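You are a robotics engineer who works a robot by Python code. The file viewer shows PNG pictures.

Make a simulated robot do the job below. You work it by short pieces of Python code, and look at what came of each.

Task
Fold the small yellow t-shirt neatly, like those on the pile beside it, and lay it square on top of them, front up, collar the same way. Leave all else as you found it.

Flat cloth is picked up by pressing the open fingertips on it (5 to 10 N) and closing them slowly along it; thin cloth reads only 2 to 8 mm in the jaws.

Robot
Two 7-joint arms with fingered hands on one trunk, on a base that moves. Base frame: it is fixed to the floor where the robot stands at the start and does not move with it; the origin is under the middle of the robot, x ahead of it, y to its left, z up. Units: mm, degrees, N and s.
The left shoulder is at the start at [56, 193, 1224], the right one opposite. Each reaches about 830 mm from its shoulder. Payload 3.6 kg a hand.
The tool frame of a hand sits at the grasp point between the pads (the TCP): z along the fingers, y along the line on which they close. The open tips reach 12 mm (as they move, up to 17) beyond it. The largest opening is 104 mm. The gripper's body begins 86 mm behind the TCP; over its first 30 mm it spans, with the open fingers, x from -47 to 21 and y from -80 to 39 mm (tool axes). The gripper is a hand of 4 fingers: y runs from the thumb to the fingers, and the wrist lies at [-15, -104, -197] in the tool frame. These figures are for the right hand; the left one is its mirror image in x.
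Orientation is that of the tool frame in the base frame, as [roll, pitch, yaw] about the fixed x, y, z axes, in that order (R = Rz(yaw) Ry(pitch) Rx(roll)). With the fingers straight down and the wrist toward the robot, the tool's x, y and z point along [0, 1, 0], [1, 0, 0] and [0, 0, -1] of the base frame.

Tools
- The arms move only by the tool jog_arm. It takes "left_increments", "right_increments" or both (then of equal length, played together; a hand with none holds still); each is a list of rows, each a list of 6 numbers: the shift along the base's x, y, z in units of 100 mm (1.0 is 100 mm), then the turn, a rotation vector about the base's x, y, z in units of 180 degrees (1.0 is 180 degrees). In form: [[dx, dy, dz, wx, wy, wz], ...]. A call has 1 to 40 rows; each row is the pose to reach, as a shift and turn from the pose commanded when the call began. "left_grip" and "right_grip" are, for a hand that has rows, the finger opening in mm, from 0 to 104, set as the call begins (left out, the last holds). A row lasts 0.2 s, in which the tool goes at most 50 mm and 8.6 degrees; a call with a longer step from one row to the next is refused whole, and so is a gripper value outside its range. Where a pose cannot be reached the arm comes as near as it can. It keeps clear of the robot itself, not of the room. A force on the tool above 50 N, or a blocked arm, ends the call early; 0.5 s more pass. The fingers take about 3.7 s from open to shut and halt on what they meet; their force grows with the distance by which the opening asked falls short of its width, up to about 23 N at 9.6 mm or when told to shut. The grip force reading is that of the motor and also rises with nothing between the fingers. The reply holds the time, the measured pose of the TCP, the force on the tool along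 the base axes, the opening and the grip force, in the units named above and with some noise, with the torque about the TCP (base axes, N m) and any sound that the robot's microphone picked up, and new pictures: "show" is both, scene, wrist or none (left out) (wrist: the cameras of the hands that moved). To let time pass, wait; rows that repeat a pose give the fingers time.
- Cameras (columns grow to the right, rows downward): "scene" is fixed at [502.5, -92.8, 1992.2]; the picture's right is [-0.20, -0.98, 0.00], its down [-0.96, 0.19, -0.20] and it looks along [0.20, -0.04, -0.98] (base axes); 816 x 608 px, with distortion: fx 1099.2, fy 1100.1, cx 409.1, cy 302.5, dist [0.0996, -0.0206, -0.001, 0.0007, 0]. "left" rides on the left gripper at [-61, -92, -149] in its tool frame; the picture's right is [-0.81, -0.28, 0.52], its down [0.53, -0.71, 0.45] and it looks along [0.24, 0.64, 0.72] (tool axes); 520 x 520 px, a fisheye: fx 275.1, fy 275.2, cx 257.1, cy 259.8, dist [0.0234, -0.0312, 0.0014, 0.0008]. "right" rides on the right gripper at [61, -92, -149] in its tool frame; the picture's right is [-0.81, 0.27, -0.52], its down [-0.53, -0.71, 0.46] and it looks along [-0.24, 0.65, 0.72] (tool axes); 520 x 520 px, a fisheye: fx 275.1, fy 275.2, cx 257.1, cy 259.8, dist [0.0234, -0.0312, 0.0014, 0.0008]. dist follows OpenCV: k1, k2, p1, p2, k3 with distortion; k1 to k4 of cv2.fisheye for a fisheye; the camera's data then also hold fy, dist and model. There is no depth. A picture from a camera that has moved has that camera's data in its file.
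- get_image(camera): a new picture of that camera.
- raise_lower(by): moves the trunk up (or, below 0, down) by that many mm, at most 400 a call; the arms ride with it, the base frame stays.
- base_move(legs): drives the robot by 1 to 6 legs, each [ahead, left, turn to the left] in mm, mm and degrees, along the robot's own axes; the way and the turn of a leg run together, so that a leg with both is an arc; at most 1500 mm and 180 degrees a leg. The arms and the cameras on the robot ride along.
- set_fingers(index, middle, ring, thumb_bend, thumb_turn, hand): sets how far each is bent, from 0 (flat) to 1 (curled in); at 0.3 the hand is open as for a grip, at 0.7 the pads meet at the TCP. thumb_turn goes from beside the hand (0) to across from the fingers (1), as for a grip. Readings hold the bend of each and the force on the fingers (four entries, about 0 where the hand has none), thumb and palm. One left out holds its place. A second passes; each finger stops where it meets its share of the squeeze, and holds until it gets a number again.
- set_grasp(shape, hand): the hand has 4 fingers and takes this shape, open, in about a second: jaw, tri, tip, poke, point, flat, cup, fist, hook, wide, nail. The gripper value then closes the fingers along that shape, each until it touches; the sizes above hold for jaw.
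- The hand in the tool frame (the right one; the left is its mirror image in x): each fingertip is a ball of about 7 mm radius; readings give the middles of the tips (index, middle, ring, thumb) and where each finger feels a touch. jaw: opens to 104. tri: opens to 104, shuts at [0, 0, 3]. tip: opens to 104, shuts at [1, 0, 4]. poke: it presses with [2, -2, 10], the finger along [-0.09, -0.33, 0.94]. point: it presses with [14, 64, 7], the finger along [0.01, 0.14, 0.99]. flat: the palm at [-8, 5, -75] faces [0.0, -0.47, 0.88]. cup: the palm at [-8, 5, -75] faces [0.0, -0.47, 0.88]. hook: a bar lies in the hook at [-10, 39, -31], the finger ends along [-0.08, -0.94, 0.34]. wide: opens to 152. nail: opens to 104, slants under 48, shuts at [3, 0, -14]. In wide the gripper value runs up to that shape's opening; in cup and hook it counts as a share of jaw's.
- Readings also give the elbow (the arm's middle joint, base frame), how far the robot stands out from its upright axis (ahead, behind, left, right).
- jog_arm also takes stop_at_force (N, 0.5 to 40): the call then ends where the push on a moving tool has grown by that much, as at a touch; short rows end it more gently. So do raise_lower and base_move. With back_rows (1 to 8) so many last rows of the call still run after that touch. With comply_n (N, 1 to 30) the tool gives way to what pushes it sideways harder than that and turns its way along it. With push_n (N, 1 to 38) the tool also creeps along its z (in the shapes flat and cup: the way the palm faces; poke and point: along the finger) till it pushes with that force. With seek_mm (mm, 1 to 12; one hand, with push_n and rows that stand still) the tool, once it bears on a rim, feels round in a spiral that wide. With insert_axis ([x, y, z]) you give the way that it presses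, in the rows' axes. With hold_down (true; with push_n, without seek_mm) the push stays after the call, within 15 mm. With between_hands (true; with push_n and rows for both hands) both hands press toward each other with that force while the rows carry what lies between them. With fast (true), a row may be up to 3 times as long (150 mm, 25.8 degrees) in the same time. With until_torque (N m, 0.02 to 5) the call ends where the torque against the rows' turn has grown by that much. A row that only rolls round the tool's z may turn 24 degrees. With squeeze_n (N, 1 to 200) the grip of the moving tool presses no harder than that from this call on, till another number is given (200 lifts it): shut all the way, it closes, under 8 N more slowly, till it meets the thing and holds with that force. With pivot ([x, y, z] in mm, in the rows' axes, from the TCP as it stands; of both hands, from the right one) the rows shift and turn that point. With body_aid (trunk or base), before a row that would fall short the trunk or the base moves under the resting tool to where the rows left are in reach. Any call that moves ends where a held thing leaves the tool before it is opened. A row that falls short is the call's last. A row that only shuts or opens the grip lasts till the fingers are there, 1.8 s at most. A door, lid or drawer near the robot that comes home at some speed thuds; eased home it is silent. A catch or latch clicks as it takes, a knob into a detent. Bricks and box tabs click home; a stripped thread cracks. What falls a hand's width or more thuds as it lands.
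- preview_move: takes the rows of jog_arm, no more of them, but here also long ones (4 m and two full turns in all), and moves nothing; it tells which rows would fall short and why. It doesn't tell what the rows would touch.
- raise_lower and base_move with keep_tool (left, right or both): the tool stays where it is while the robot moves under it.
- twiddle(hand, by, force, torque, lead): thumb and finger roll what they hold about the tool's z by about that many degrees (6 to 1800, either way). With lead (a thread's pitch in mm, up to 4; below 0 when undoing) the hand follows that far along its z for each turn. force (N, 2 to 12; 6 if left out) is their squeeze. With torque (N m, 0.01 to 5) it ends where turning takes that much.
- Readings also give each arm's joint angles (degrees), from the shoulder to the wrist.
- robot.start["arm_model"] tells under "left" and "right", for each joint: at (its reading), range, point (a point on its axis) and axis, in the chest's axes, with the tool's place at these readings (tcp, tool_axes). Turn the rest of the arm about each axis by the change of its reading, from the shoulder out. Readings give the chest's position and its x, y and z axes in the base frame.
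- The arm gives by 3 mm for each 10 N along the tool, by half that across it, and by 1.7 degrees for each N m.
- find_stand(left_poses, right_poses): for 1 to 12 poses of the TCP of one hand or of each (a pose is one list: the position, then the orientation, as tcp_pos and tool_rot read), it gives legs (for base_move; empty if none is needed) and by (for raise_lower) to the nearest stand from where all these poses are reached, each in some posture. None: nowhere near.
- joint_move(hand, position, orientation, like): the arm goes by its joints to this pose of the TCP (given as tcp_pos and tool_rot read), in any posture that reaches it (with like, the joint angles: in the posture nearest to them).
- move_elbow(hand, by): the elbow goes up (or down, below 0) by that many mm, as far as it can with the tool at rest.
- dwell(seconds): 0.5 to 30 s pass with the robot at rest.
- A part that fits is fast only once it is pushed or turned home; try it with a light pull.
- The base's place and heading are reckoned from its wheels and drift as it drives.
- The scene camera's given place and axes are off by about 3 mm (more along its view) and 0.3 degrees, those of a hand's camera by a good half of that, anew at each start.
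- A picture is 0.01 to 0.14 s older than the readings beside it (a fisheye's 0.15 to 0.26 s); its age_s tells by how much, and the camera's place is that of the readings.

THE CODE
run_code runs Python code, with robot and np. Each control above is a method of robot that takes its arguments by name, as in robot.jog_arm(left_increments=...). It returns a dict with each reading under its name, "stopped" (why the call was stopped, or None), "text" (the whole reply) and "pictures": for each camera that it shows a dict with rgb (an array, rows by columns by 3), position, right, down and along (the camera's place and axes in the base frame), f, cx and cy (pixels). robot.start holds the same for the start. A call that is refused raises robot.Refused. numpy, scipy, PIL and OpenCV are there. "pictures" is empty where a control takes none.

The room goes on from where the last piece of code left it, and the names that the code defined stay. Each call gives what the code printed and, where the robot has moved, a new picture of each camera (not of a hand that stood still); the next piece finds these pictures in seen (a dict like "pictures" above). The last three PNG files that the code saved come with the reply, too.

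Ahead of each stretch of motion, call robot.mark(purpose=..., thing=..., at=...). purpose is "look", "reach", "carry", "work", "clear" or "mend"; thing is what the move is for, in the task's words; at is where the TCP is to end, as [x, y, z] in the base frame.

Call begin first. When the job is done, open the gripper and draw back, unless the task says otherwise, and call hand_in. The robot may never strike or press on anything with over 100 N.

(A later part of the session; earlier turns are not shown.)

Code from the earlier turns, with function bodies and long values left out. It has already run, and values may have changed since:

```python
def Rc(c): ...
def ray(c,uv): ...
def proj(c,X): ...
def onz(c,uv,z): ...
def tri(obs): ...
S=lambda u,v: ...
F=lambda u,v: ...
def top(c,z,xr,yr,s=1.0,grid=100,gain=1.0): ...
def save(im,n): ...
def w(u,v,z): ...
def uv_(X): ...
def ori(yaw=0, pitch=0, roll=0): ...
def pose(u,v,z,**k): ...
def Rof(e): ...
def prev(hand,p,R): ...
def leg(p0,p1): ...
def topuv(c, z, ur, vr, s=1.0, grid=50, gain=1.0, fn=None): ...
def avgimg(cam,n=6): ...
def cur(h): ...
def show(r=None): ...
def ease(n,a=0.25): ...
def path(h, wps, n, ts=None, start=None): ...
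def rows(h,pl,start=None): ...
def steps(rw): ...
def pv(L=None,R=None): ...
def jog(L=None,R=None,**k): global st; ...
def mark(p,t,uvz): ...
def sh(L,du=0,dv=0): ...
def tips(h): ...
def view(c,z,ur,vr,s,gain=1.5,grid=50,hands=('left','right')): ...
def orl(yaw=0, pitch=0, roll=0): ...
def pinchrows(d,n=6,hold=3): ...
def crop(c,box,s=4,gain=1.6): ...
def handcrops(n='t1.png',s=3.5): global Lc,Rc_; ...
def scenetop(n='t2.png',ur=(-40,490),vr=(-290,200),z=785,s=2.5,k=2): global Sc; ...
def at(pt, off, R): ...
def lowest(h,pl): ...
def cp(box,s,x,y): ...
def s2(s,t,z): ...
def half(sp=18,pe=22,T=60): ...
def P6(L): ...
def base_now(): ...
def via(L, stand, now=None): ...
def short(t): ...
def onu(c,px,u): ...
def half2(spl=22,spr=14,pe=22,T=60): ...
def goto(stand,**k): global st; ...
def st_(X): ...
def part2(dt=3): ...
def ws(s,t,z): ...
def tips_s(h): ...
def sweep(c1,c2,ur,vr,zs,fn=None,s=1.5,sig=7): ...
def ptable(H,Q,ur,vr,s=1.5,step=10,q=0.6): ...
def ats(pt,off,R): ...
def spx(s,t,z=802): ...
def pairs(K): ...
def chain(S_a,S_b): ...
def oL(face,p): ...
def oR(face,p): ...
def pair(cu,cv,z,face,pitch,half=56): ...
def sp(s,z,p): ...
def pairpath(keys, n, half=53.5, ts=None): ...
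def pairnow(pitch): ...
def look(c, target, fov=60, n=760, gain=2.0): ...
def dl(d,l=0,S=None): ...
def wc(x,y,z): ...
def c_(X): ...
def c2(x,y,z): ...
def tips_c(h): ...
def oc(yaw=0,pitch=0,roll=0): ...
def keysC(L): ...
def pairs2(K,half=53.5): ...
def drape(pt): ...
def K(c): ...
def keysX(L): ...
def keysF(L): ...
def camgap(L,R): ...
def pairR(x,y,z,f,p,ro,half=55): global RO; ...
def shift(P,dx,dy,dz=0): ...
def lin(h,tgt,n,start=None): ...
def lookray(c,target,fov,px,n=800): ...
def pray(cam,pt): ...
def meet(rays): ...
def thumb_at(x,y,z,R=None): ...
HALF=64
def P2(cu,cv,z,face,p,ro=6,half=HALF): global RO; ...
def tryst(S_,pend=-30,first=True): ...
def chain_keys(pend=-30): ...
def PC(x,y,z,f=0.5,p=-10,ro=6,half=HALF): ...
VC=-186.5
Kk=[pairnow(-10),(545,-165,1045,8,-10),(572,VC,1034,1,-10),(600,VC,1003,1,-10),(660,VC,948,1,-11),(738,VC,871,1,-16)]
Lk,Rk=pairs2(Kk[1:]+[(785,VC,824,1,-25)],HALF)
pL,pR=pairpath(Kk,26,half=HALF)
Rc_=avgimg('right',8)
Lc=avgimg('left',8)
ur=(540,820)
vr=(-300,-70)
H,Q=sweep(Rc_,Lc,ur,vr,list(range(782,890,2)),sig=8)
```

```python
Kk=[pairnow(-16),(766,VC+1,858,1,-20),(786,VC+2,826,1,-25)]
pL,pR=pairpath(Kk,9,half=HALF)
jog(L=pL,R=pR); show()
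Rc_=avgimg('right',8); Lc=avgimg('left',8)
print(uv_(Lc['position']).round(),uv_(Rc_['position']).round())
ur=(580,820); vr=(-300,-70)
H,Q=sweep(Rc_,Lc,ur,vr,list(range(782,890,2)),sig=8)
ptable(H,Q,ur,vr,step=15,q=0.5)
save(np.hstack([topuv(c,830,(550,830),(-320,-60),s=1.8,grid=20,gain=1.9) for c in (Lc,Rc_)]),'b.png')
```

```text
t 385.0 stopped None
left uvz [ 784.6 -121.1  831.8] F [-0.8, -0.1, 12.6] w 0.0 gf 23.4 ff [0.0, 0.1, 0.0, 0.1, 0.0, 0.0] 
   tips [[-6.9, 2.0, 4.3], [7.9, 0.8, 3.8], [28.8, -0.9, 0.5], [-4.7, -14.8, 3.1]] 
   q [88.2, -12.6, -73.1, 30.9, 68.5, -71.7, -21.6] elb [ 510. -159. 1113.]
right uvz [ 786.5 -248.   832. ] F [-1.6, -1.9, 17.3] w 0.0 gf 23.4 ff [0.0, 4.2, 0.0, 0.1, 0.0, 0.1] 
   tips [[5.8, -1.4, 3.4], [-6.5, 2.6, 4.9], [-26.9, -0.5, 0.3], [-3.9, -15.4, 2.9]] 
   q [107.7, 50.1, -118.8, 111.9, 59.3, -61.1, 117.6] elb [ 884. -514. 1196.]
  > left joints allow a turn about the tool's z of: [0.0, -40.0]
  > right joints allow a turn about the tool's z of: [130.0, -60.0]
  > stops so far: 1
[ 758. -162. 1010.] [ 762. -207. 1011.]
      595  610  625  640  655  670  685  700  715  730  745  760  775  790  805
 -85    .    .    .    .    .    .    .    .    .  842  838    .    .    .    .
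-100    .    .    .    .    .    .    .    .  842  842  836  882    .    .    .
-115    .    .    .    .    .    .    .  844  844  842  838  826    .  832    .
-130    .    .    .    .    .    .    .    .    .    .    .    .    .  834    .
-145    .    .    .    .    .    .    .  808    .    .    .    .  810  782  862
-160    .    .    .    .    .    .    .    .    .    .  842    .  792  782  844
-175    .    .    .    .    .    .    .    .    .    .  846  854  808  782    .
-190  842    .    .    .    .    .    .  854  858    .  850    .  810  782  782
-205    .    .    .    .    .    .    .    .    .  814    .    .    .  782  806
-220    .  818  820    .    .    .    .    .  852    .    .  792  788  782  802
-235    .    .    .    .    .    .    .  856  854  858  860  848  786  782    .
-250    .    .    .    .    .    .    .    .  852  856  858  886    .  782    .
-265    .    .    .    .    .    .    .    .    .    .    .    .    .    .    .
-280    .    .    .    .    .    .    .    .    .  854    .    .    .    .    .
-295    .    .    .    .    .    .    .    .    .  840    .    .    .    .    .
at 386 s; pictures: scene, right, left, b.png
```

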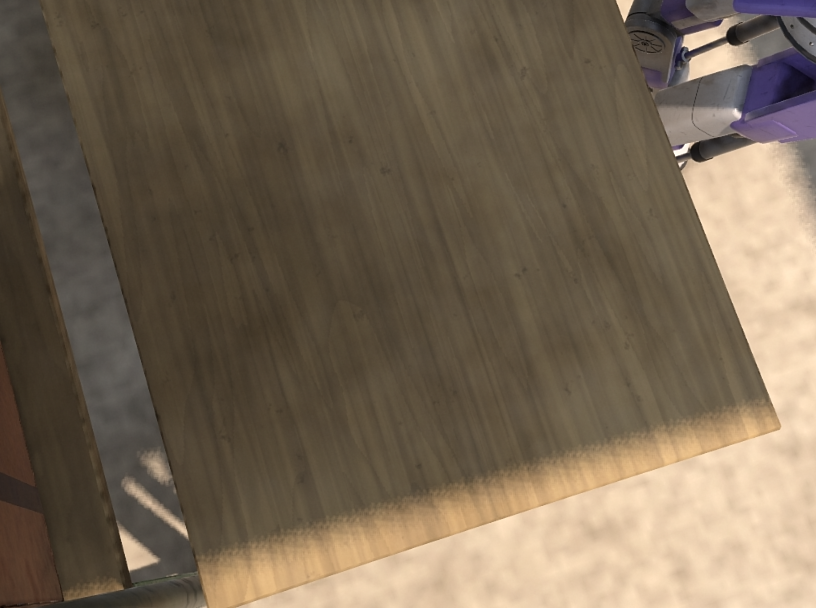

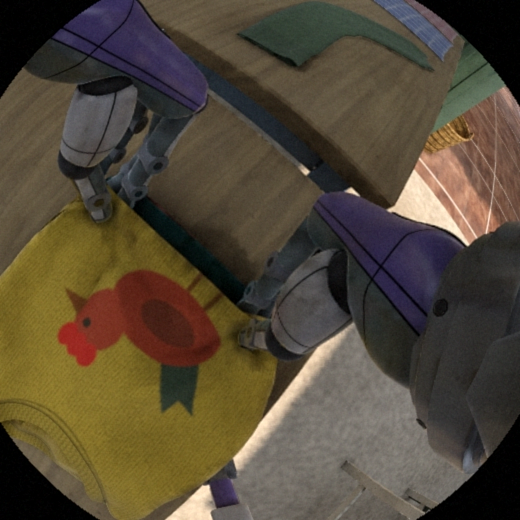

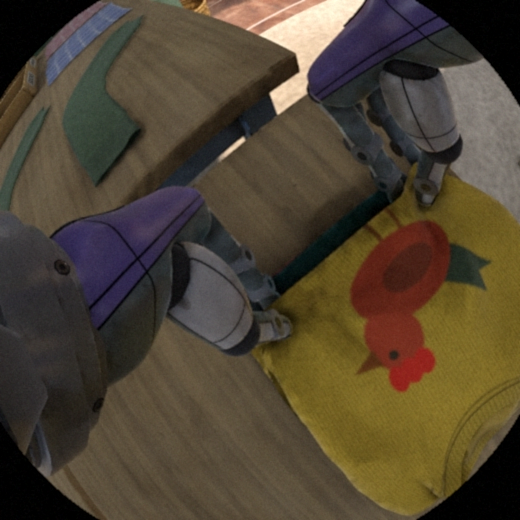

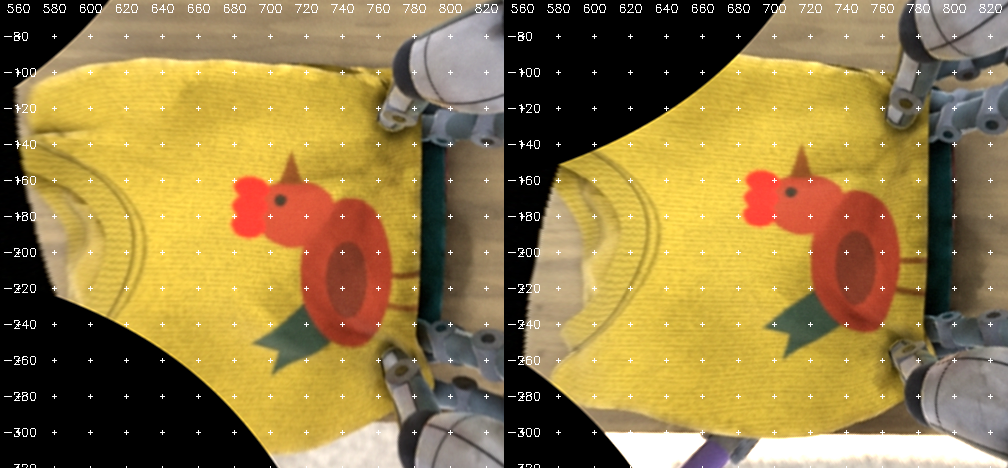

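```python
mark('clear','yellow t-shirt on the pile',(800,-183,930))
B0=P2(788,-182,838,1,-24); B1=P2(802,-182,839,1,-16); B2=P2(820,-182,839,1,-6); B3=P2(826,-182,865,1,-4); B4=P2(800,-182,935,1,-6)
print(short(pv([b[0] for b in (B0,B1,B2,B3,B4)],[b[1] for b in (B0,B1,B2,B3,B4)])))
```

```text
every row is in reach
at 386 s; pictures: scene
```

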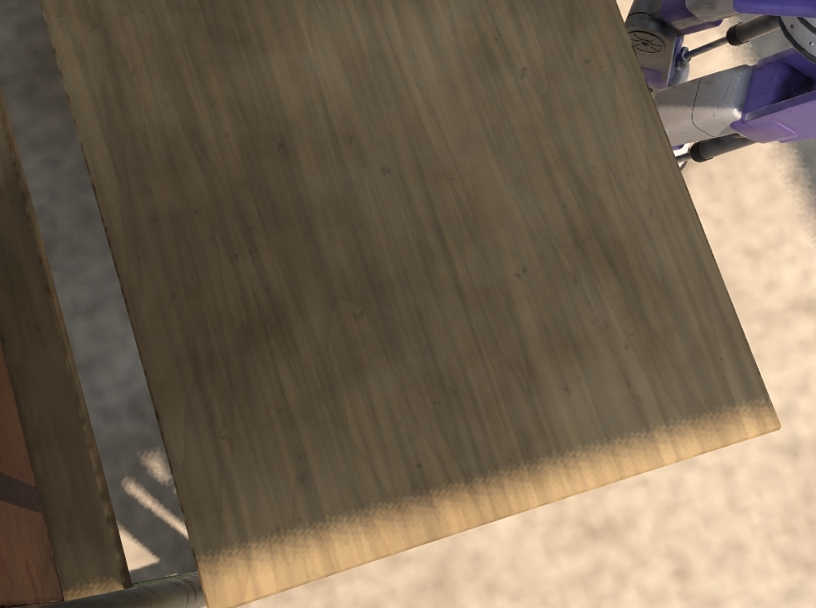

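```python
cL,cR=pL[-1],pR[-1]
a=path('left',[B0[0]],3,start=cL); b=path('right',[B0[1]],3,start=cR)
st=robot.jog_arm(left_increments=rows('left',a,start=cL),right_increments=rows('right',b,start=cR)); show()
a=lin('left',B1[0],6); b=lin('right',B1[1],6)
a+=lin('left',B2[0],4,start=a[-1]); b+=lin('right',B2[1],4,start=b[-1])
a+=path('left',[B3[0],B4[0]],8,start=a[-1]); b+=path('right',[B3[1],B4[1]],8,start=b[-1])
jog(L=a,R=b,left_grip=32,right_grip=32); show()
Rc_=avgimg('right',8); Lc=avgimg('left',8)
print(uv_(Lc['position']).round(),uv_(Rc_['position']).round())
save(np.hstack([topuv(c,835,(550,830),(-320,-60),s=1.8,grid=20,gain=1.9) for c in (Lc,Rc_)]),'b.png')
```

```text
t 389.7 stopped None
left uvz [ 787.5 -117.6  839.2] F [0.2, -2.0, 0.6] w 0.0 gf 22.9 ff [0.1, 0.0, 0.0, 0.1, 0.1, 0.0] 
   tips [[-6.9, 2.0, 4.3], [7.9, 0.8, 3.8], [28.8, -0.9, 0.5], [-4.7, -14.8, 3.1]] 
   q [90.5, -10.2, -78.8, 34.6, 74.8, -70.2, -19.5] elb [ 504. -146. 1119.]
right uvz [ 788.5 -246.5  837.7] F [-1.2, 0.3, 1.6] w 0.0 gf 22.6 ff [0.1, 0.0, 0.1, 0.0, 0.0, 0.0] 
   tips [[5.8, -1.4, 3.4], [-6.2, 3.0, 5.8], [-26.9, -0.5, 0.3], [-3.9, -15.4, 2.9]] 
   q [108.7, 50.4, -118.5, 113.2, 58.8, -62.7, 118.3] elb [ 885. -516. 1198.]
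  > left joints allow a turn about the tool's z of: [0.0, -40.0]
  > right joints allow a turn about the tool's z of: [120.0, -60.0]
  > stops so far: 1
t 393.8 stopped None
left uvz [ 799.  -118.3  934.1] F [0.7, -0.3, -0.5] w 32.1 gf 0.1 ff [0.0, 0.0, 0.1, 0.0, 0.1, 0.0] 
   tips [[-6.0, 23.5, 4.2], [9.9, 23.8, 3.8], [27.6, 22.5, -0.3], [0.6, -24.4, 3.6]] 
   q [96.3, 8.7, -80.4, 68.0, 82.0, -60.2, -7.2] elb [ 435.  -69. 1145.]
right uvz [ 801.6 -245.7  934.8] F [-0.5, -0.3, 0.1] w 32.3 gf 0.0 ff [0.0, 0.0, 0.0, 0.0, 0.1, 0.0] 
   tips [[6.5, 22.6, 4.6], [-10.7, 23.0, 3.7], [-27.0, 23.6, -1.0], [-0.2, -23.6, 3.2]] 
   q [119.1, 50.9, -116.9, 129.3, 49.7, -84.0, 129.2] elb [ 885. -518. 1240.]
  > left joints allow a turn about the tool's z of: [40.0, -70.0]
  > right joints allow a turn about the tool's z of: [60.0, -80.0]
  > stops so far: 1
[ 715. -147. 1097.] [ 719. -217. 1097.]
at 394 s; pictures: scene, right, left, b.png
```

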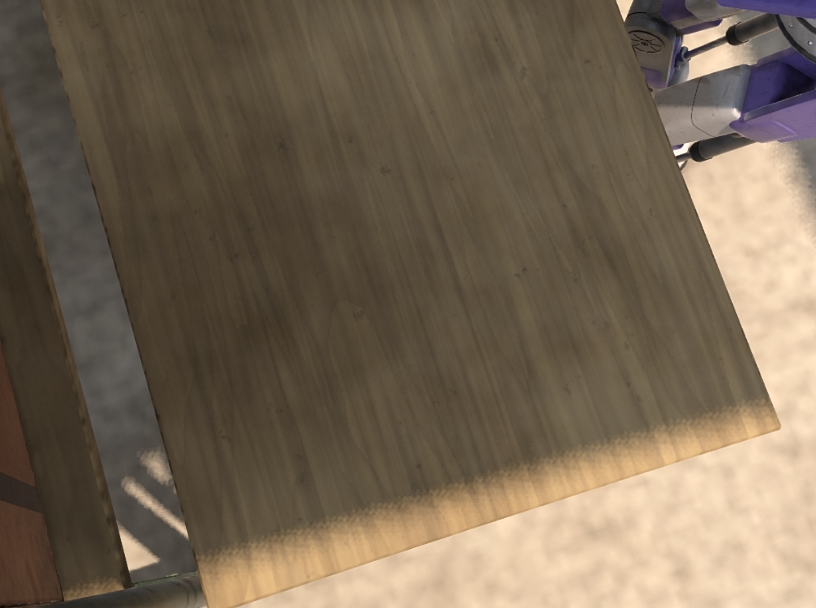

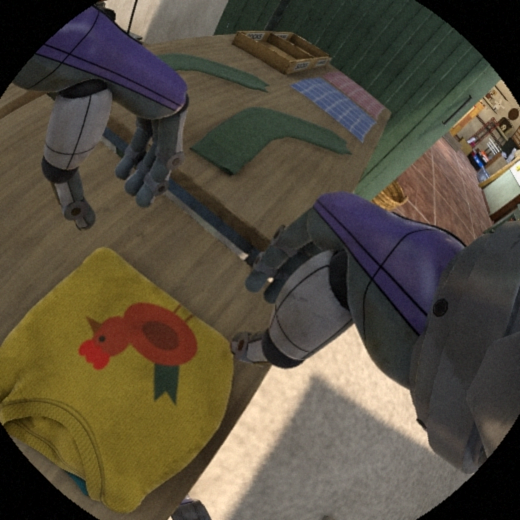

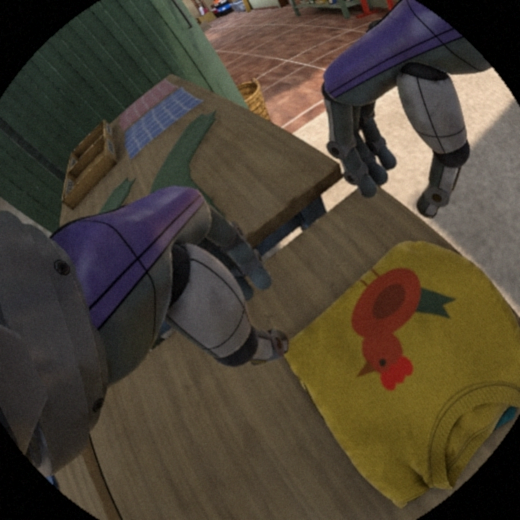

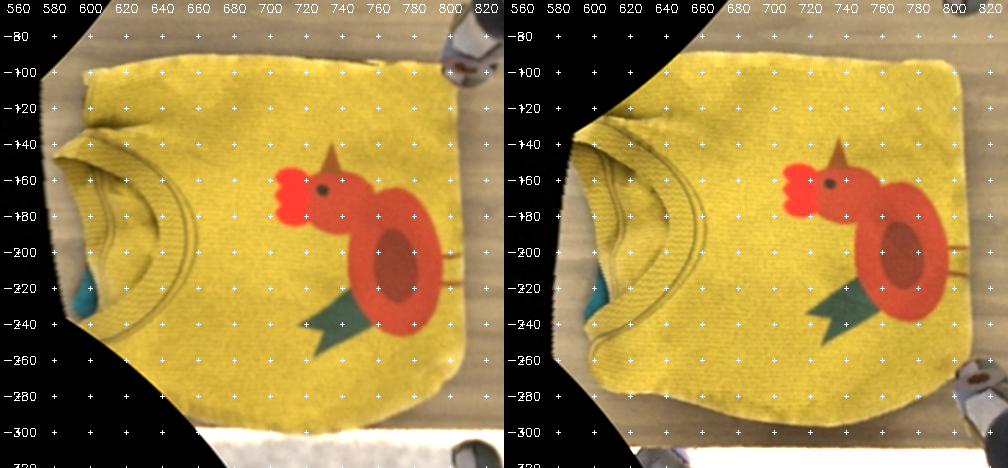

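```python
Rc_=avgimg('right',14); Lc=avgimg('left',14)
keepA=(Lc,Rc_)
ur=(580,830); vr=(-310,-70)
H,Q=sweep(Rc_,Lc,ur,vr,list(range(782,890,2)),sig=8)
ptable(H,Q,ur,vr,step=15,q=0.45)
save(np.hstack([topuv(c,845,(550,830),(-320,-60),s=1.8,grid=20,gain=1.9) for c in (Lc,Rc_)]),'b.png')
```

```text
595  610  625  640  655  670  685  700  715  730  745  760  775  790  805  820
 -85    .    .    .    .    .    .  840  842  842  842  842  834  838    .    .    .
-100    .    .    .    .    .  842  840  842  842  842  844  882  840    .    .    .
-115    .    .    .    .    .    .    .    .    .    .  848    .    .    .  804  784
-130  848    .    .  848    .    .    .    .    .    .  850  852    .  878  846  840
-145  782    .  862  860  858  850    .    .  844  832  850  848  848  866  844  836
-160    .    .  860  860  864    .    .  804  846  848  850  848  848  884  848  812
-175    .    .    .  868  874    .    .    .  852  850  854  848  852  854  854  796
-190  842  872    .    .    .    .    .    .  852  856  854  848  860  852  850  804
-205  842    .  842  836  834    .    .    .    .  856    .  868  856  852  852  862
-220    .    .    .  850  848    .    .    .  856  856  856  862  856  854  852  788
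-235    .    .    .  852    .    .    .    .  858  856  858  864  860  854  874  876
-250    .    .    .    .    .    .    .    .  852  852  856  862    .  850  830  814
-265    .    .    .    .    .    .    .    .    .    .    .    .  850  842    .    .
-280    .    .    .    .    .    .    .  866    .  864    .  848  848    .    .    .
-295    .    .    .    .    .    .    .    .    .    .    .    .    .    .    .    .
at 394 s; pictures: b.png
```

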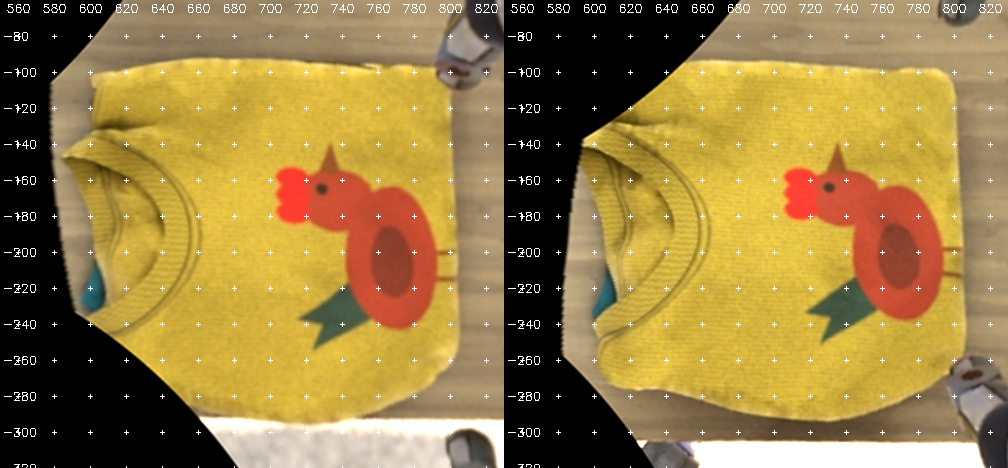

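```python
KL=[((700,-60,950),oL(8,0)),((480,-40,905),orl(5-90,22,0))]
KR=[((810,-340,945),orl(35-90,5,3)),((790,-440,905),orl(62-90,22,0))]
print(short(pv(KL,KR)))
```

```text
right hand would fall short: row 1, 2 (row 1: joint 4 at its end (1 is at the shoulder); short by 31.0 mm and 8.0 degrees; the last pose is in reach with the trunk moved by 50.0 mm)
at 394 s; pictures: scene
```

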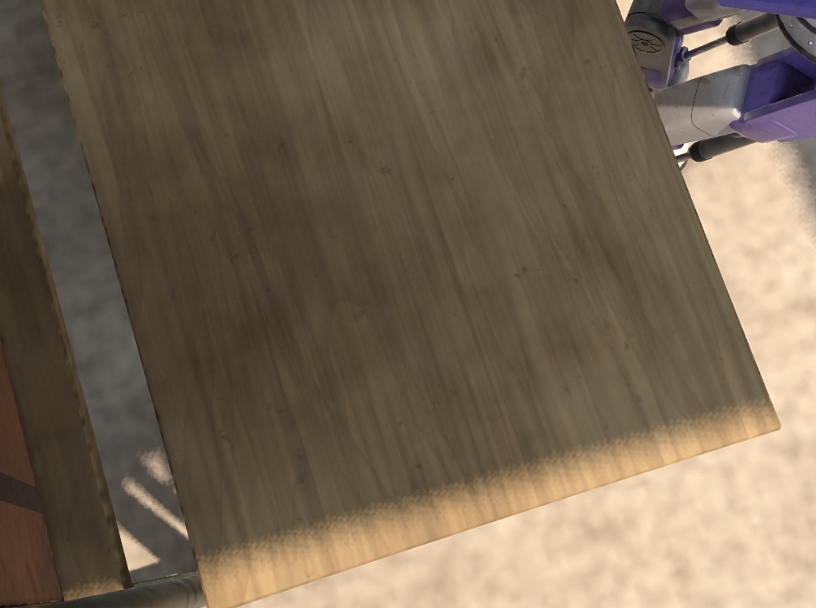

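```python
KR=[((845,-310,945),orl(38-90,-2,3)),((865,-375,905),orl(70-90,10,0))]
t=short(pv(KL,KR)); print(t)
if t=='every row is in reach':
    mark('clear','yellow t-shirt on the pile',(480,-40,905))
    pL=path('left',KL,13); pR=path('right',KR,13); print(steps(rows('left',pL)),steps(rows('right',pR)))
    jog(L=pL,R=pR,left_grip=60,right_grip=60); show()
    Rc_=avgimg('right',12); Lc=avgimg('left',12)
    print(uv_(Lc['position']).round(),uv_(Rc_['position']).round())
    save(look(Lc,w(680,-186,820),42,900,2.0),'a.png')
    save(look(Rc_,w(700,-186,820),50,900,2.0),'b.png')
```

```text
every row is in reach
(np.float64(32.4), np.float64(3.5)) (np.float64(15.7), np.float64(6.0))
t 396.9 stopped None
left uvz [479.4 -38.9 904.8] F [1.1, -0.5, -0.3] w 58.2 gf 0.0 ff [0.1, 0.1, 0.0, 0.1, 0.0, 0.1] 
   tips [[-6.7, 36.9, 4.3], [11.4, 37.4, 4.5], [27.5, 37.9, -0.5], [0.2, -37.6, 3.6]] 
   q [65.8, 82.2, -78.1, 123.6, 73.9, -6.5, -10.1] elb [  56.  -95. 1180.]
right uvz [ 865.  -374.5  905. ] F [-0.5, -0.3, 0.1] w 58.4 gf 0.1 ff [0.0, 0.0, 0.1, 0.0, 0.0, 0.0] 
   tips [[5.3, 37.0, 3.9], [-10.7, 36.9, 3.9], [-27.1, 37.2, -0.3], [-0.4, -37.2, 2.9]] 
   q [115.0, 100.4, -126.0, 131.8, 30.0, -24.7, 46.7] elb [ 803. -767. 1208.]
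  > left joints allow a turn about the tool's z of: [0.0, 0.0]
  > right joints allow a turn about the tool's z of: [120.0, 0.0]
  > stops so far: 1
[ 344. -113. 1008.] [ 768. -463. 1035.]
at 397 s; pictures: scene, right, left, a.png, b.png
```

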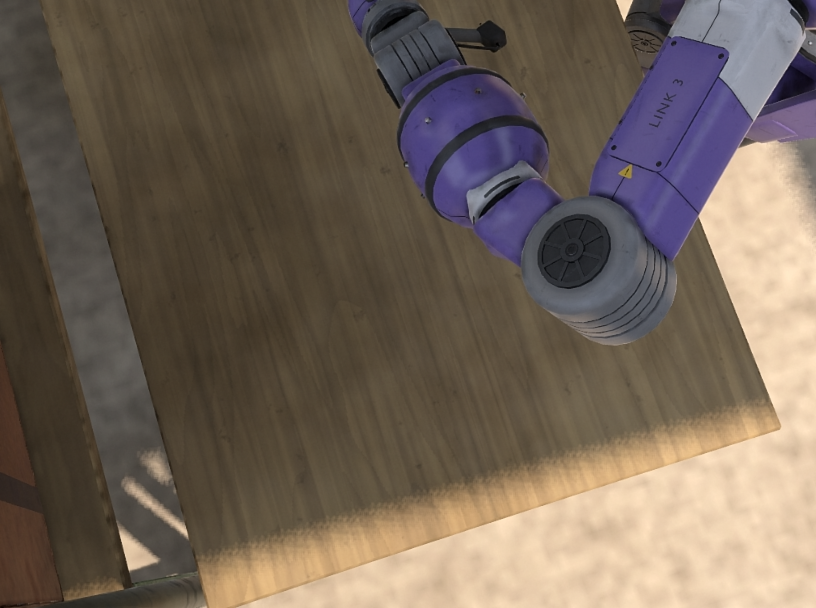

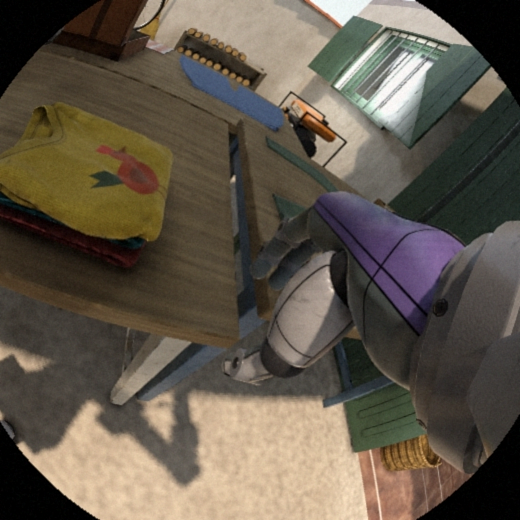

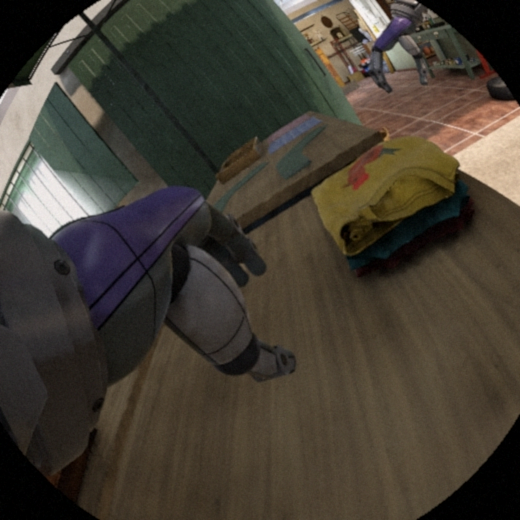

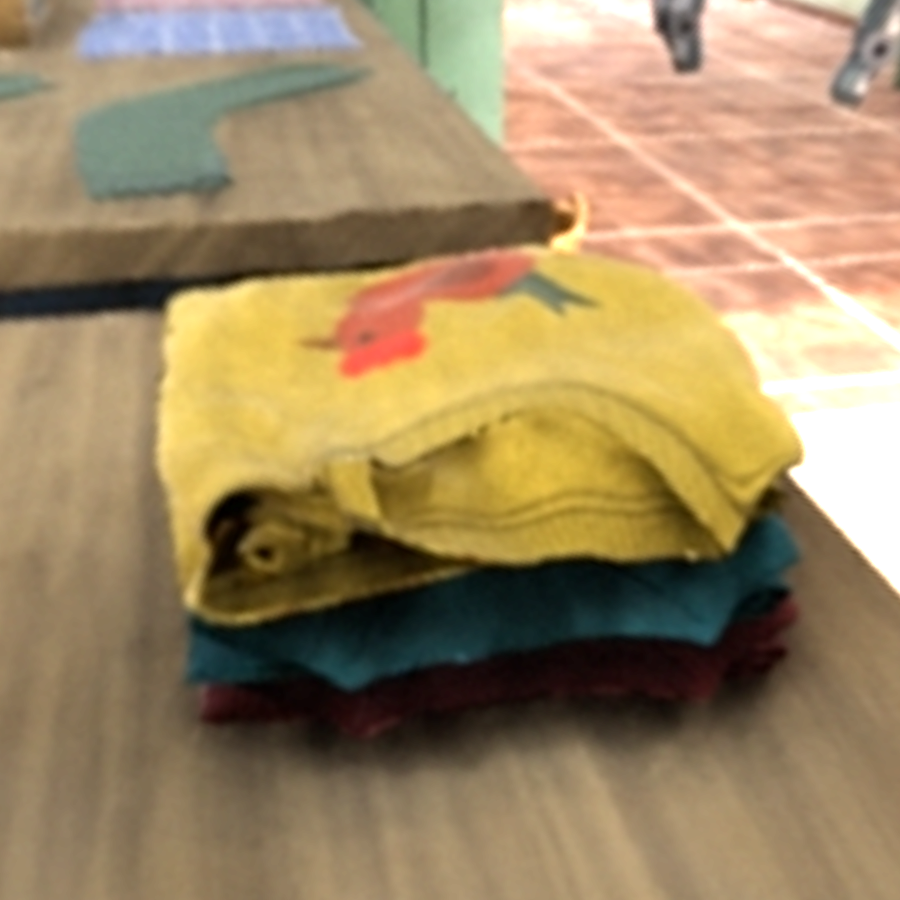

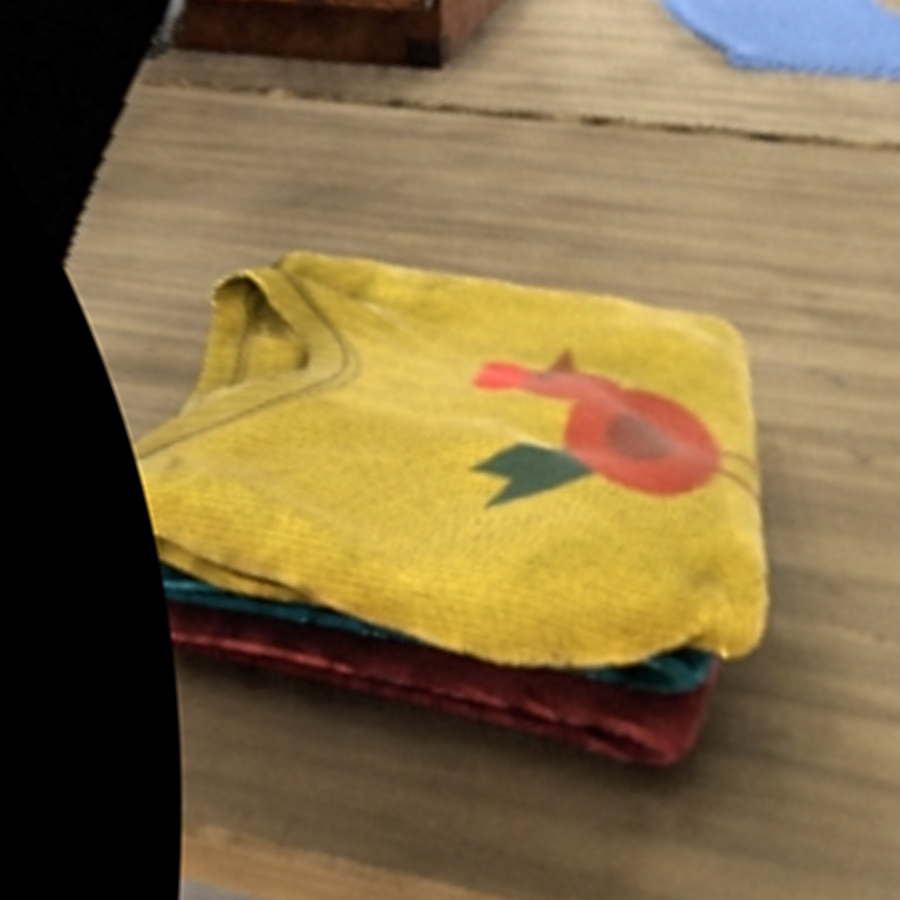

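```python
def prayw(c,pt):
    a=c['position']; d=w(*pt)-a; return a,d/np.linalg.norm(d)
LA,RA=keepA
def lr(px): return lookray(Lc,w(680,-186,820),42,px,900)
def rr(px): return lookray(Rc_,w(700,-186,820),50,px,900)
def tl(x,y): return prayw(LA,(550+x/1.8,-60-y/1.8,845))
def tr(x,y): return prayw(RA,(550+(x-504)/1.8,-60-y/1.8,845))
for name,rs in {
 'eye':[lr((367,338)),tl(322,188),tr(829,187)],
 'beak':[lr((300,343)),rr((568,350)),tl(332,143),tr(838,142)],
 'tail1':[lr((562,312)),rr((472,468)),tl(298,318),tr(807,311)],
 'tail2':[lr((598,304)),rr((487,507)),tl(315,349),tr(822,342)],
 'left tip':[lr((382,525)),rr((213,302)),tl(63,158)],
 'right tip':[lr((732,550)),tr(593,322)],
 'neck stitch':[lr((545,383)),rr((358,365)),tl(200,235),tr(710,230)],
 'left shoulder top':[lr((240,490)),rr((285,258)),tl(95,90)],
 'fold left corner':[lr((170,297)),rr((738,325)),tr(948,74)],
 'fold right corner':[rr((765,625)),tl(455,365),tr(962,355)],
 }.items():
    X,e=meet(rs); print(name,uv_(X).round(),e)
def onu_(r,ax,val):
    p,d=r; a=uv_(p); b=uv_(p+d*100)-a; t=(val-a[ax])/b[ax]; return (a+t*b).round()
print('teal left corner',onu_(lr((190,682)),0,590),'teal tip',onu_(lr((352,690)),0,578),'red tip',onu_(lr((368,735)),0,574),'red corner',onu_(lr((203,720)),0,586))
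print('yellow low left',onu_(lr((215,622)),0,605))
print('teal fold corner',onu_(rr((700,690)),1,-277),onu_(rr((712,660)),1,-272),'red',onu_(rr((670,765)),1,-277))
```

```text
eye [ 730. -165.  842.] [1.6, 0.7, 1.8]
beak [ 735. -140.  841.] [3.1, 0.6, 0.7, 2.3]
tail1 [ 717. -234.  851.] [1.2, 1.3, 1.9, 1.7]
tail2 [ 726. -251.  850.] [1.3, 1.3, 1.6, 1.4]
left tip [ 590. -148.  850.] [1.0, 2.6, 2.6]
right tip [ 591. -243.  829.] [2.8, 2.8]
neck stitch [ 664. -195.  854.] [17.0, 5.9, 6.4, 7.0]
left shoulder top [ 609. -113.  854.] [1.9, 1.7, 2.5]
fold left corner [800. -97. 837.] [0.3, 0.7, 0.5]
fold right corner [ 807. -263.  836.] [1.7, 4.0, 4.2]
teal left corner [590. -98. 810.] teal tip [ 578. -138.  810.] red tip [ 574. -141.  798.] red corner [ 586. -100.  800.]
yellow low left [ 605. -105.  817.]
teal fold corner [ 794. -277.  820.] [ 796. -272.  827.] red [ 791. -277.  784.]
at 397 s; pictures: none, as the robot has not moved
```

```python
palm=np.array([8,5,-75.]); nrm=np.array([0,-0.47,0.88]); nrm/=np.linalg.norm(nrm)
Rf=orl(-8-90,28,0); print(Rf.apply(nrm).round(2))
def palm_at(u,v,z,R=None): return at((u,v,z),palm,R or Rf)
KL=[palm_at(530,-100,925),palm_at(622,-136,895),palm_at(622,-136,830)]
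print([np.round(k[0]) for k in KL]); print(short(pv(KL)))
print(robot.preview_move(left_increments=rows('left',[(w(*p),r) for p,r in KL]))['text'])
```

```text
[-0.  0. -1.]
[array([ 559., -112.,  856.]), array([ 651., -148.,  826.]), array([ 651., -148.,  761.])]
every row is in reach
every row is in reach
left fingertips at the last pose, as now bent (base frame): [[1299.0, -265.0, 775.0], [1300.0, -248.0, 775.0], [1299.0, -231.0, 779.0], [1233.0, -257.0, 741.0]]
at 397 s; pictures: scene
```

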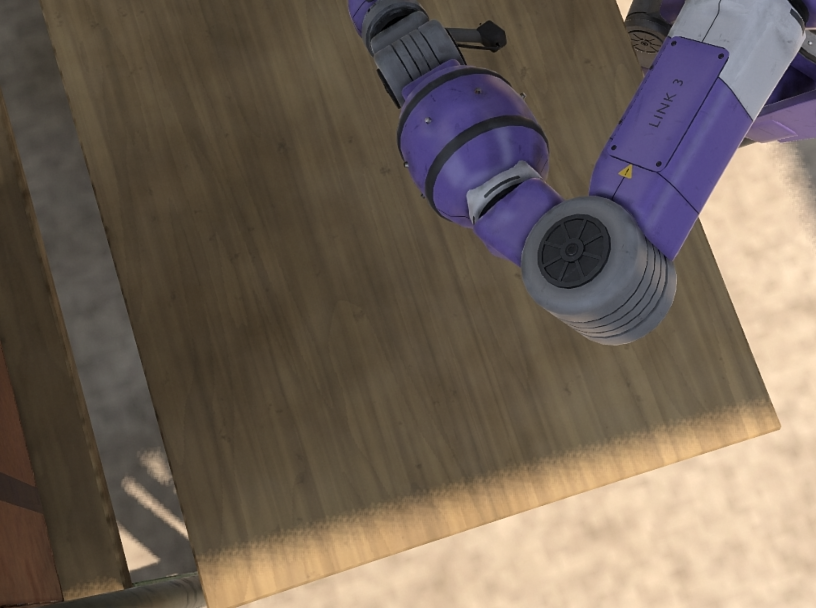

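```python
mark('work','yellow t-shirt left shoulder (pat it flat)',(651,-148,765))
st=robot.set_grasp(shape='flat',hand='left')
T=np.array(st['left_fingertips']); print(T, ((T-palm)@nrm).round(1))
Lc=avgimg('left',3)
for k in KL: print(uv_(w(*k[0])+k[1].apply(T)).round())
```

```text
[[-11.6  91.5 -20.4]
 [ 10.   99.5 -13.1]
 [ 32.6  91.5 -16.7]
 [-45.6  54.2 -45.5]] [ 7.4 10.1 10.7  2.8]
[[ 628. -134.  917.]
 [ 642. -114.  915.]
 [ 636.  -90.  914.]
 [ 579. -161.  922.]]
[[ 720. -170.  887.]
 [ 734. -150.  885.]
 [ 728. -126.  884.]
 [ 671. -197.  892.]]
[[ 720. -170.  822.]
 [ 734. -150.  820.]
 [ 728. -126.  819.]
 [ 671. -197.  827.]]
at 398 s; pictures: scene, left
```

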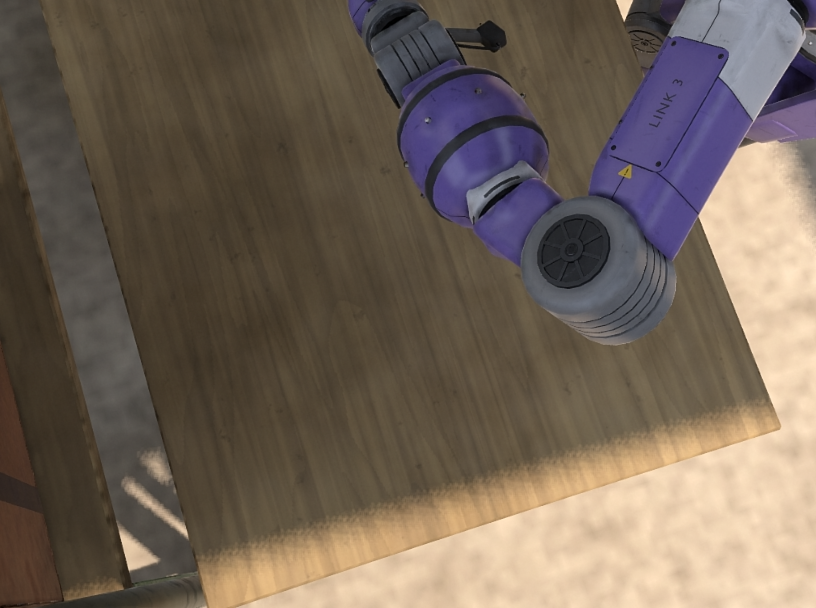

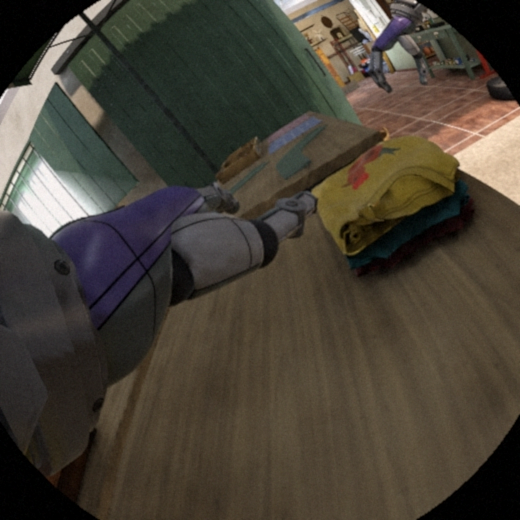

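```python
Rf=orl(-2-90,31,0); mid=T[1]
def mid_at(u,v,z): return at((u,v,z),mid,Rf)
KL=[mid_at(610,-105,915),mid_at(634,-127,876)]; Kp=[mid_at(634,-127,824)]
print(short(pv(KL+Kp)))
k=Kp[0]; print(uv_(w(*k[0])+k[1].apply(T)).round(), 'cam',uv_(w(*k[0])+k[1].apply([-61,-92,-149])).round(),'wrist',uv_(w(*k[0])+k[1].apply([15,-104,-197])).round(),'body',uv_(w(*k[0])+k[1].apply([0,-52,-116])).round())
print(uv_(cur('left')[0]+cur('left')[1].apply(T)).round())
```

```text
every row is in reach
[[ 623. -148.  826.]
 [ 634. -127.  824.]
 [ 626. -104.  823.]
 [ 577. -181.  828.]] cam [ 398. -190.  842.] wrist [ 365. -113.  877.] body [ 451. -131.  834.]
[[558. -44. 958.]
 [566. -21. 954.]
 [555.   1. 954.]
 [517. -81. 967.]]
at 398 s; pictures: scene
```

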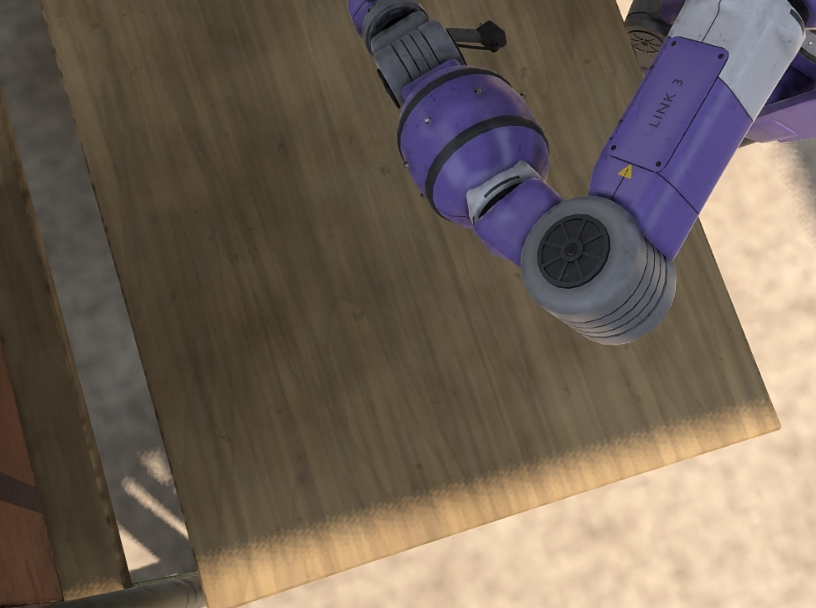

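```python
pL=path('left',KL,9); print(steps(rows('left',pL)))
jog(L=pL); print(st['stopped'],uv_(cur('left')[0]+cur('left')[1].apply(T)).round())
jog(L=path('left',Kp,8),stop_at_force=5); show(); print(uv_(cur('left')[0]+cur('left')[1].apply(np.array(st['left_fingertips']))).round())
Rc_=avgimg('right',4); save(look(Rc_,w(700,-186,820),50,800,2.0),'b.png')
```

```text
(np.float64(22.3), np.float64(2.2))
None [[ 622. -149.  879.]
 [ 634. -128.  876.]
 [ 626. -105.  875.]
 [ 576. -181.  881.]]
t 403.2 stopped stopped in row 8 (left hand): the force on the tool changed by as much as was asked; the commanded pose now lies on the row's line, as far along as the tool got
left uvz [ 556.  -134.6  764.2] F [0.7, 0.1, 1.0] w 96.0 gf 0.1 ff [0.1, 0.0, 0.0, 0.0, 0.0, 0.0] 
   tips [[-12.2, 99.6, -30.1], [10.9, 106.4, -19.7], [32.0, 98.0, -23.5], [-40.4, 55.2, -45.6]] 
   q [42.1, 54.6, -72.7, 103.3, 48.0, 8.2, -8.5] elb [ 124. -116. 1038.]
right uvz [ 864.8 -374.6  905.1] F [-0.7, -0.1, 0.1] w 58.4 gf 0.1 ff [0.1, 0.0, 0.0, 0.0, 0.1, 0.0] 
   tips [[5.3, 37.0, 3.9], [-10.7, 36.9, 3.9], [-27.1, 37.2, -0.3], [-0.4, -37.2, 2.9]] 
   q [115.0, 100.4, -125.9, 131.8, 30.1, -24.8, 46.7] elb [ 803. -767. 1208.]
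  > left joints allow a turn about the tool's z of: [250.0, -50.0]
  > stops so far: 1
  > stopped in row 8 (left hand): the force on the tool changed by as much as was asked; the commanded pose now lies on the row's line, as far along as the tool got
[[ 624. -149.  842.]
 [ 637. -127.  837.]
 [ 628. -105.  836.]
 [ 578. -176.  832.]]
at 403 s; pictures: scene, left, b.png
```

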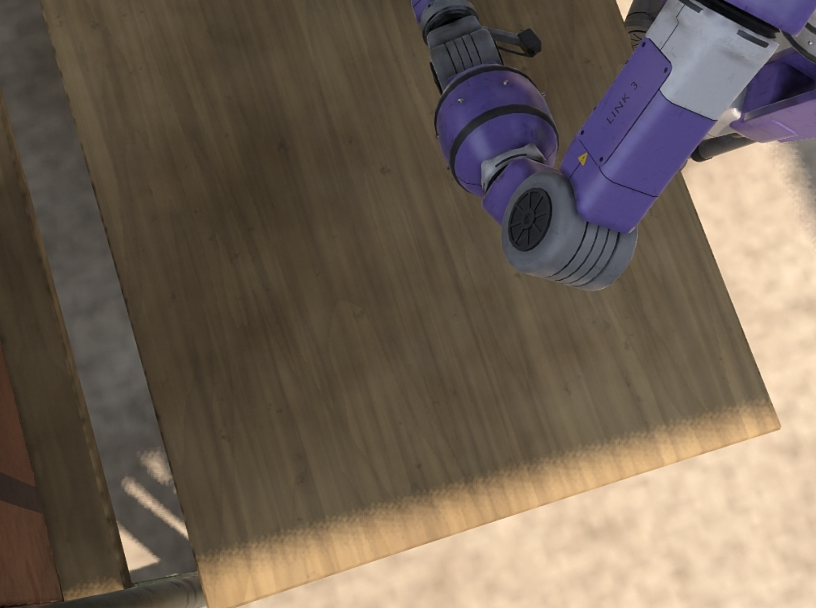

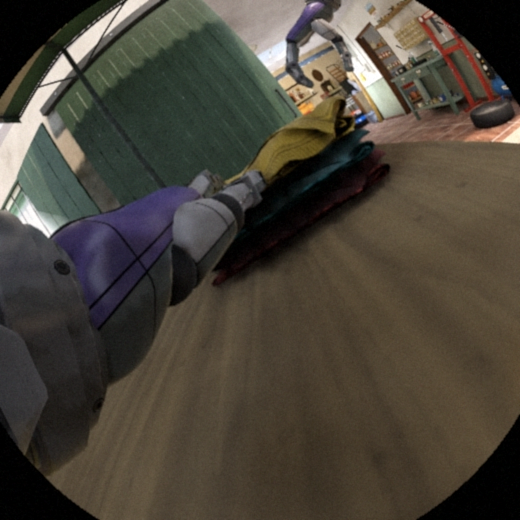

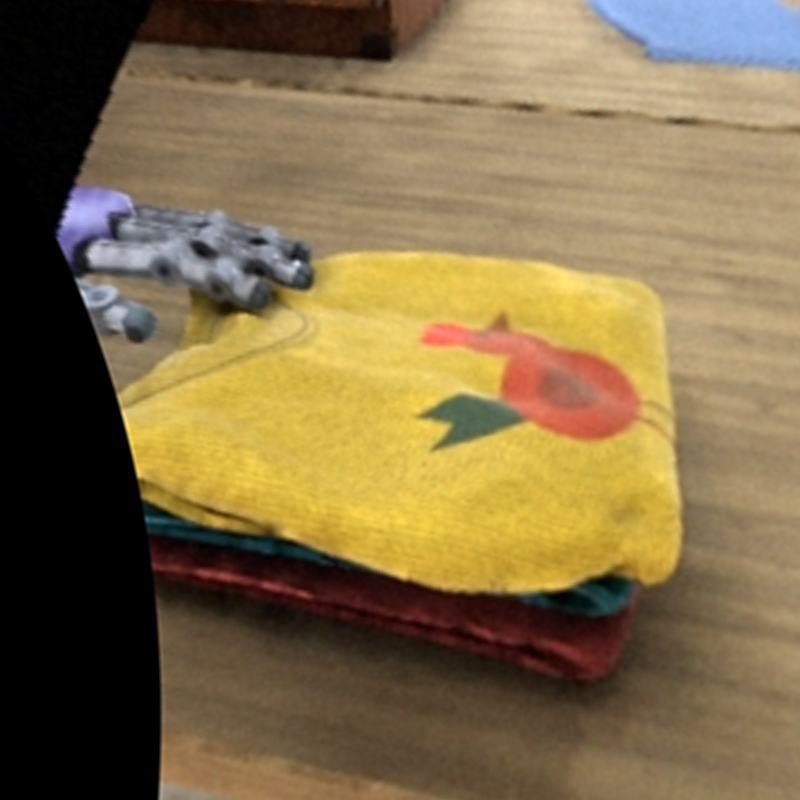

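```python
mark('clear','yellow t-shirt on the pile',(470,-60,905))
KL=[mid_at(630,-125,885),((470,-60,905),orl(5-90,22,0))]
print(short(pv(KL)))
jog(L=path('left',KL,10)); show()
Rc_=avgimg('right',12); Lc=avgimg('left',12)
save(look(Lc,w(680,-186,820),42,900,2.0),'a.png')
save(look(Rc_,w(700,-186,820),50,900,2.0),'b.png')
save(np.hstack([topuv(c,838,(550,830),(-320,-60),s=1.8,grid=20,gain=1.9) for c in (Lc,Rc_)]),'c.png')
```

```text
every row is in reach
t 405.9 stopped None
left uvz [469.  -59.  904.4] F [0.6, -0.6, -0.3] w 96.0 gf 0.1 ff [0.0, 0.0, 0.0, 0.0, 0.0, 0.0] 
   tips [[-12.2, 95.8, -25.2], [10.7, 106.4, -19.1], [31.9, 94.7, -20.4], [-40.4, 55.2, -45.6]] 
   q [31.9, 82.7, -44.7, 127.7, 63.7, -9.4, -3.1] elb [  41. -112. 1171.]
right uvz [ 864.8 -374.6  905.1] F [-0.9, -0.2, 0.2] w 58.4 gf 0.0 ff [0.0, 0.0, 0.0, 0.1, 0.0, 0.0] 
   tips [[5.3, 37.0, 3.9], [-10.7, 36.9, 3.9], [-27.1, 37.2, -0.3], [-0.4, -37.2, 2.9]] 
   q [115.0, 100.4, -125.9, 131.8, 30.1, -24.8, 46.7] elb [ 803. -767. 1208.]
  > left joints allow a turn about the tool's z of: [0.0, 0.0]
  > stops so far: 1
at 406 s; pictures: scene, left, a.png, b.png, c.png
```

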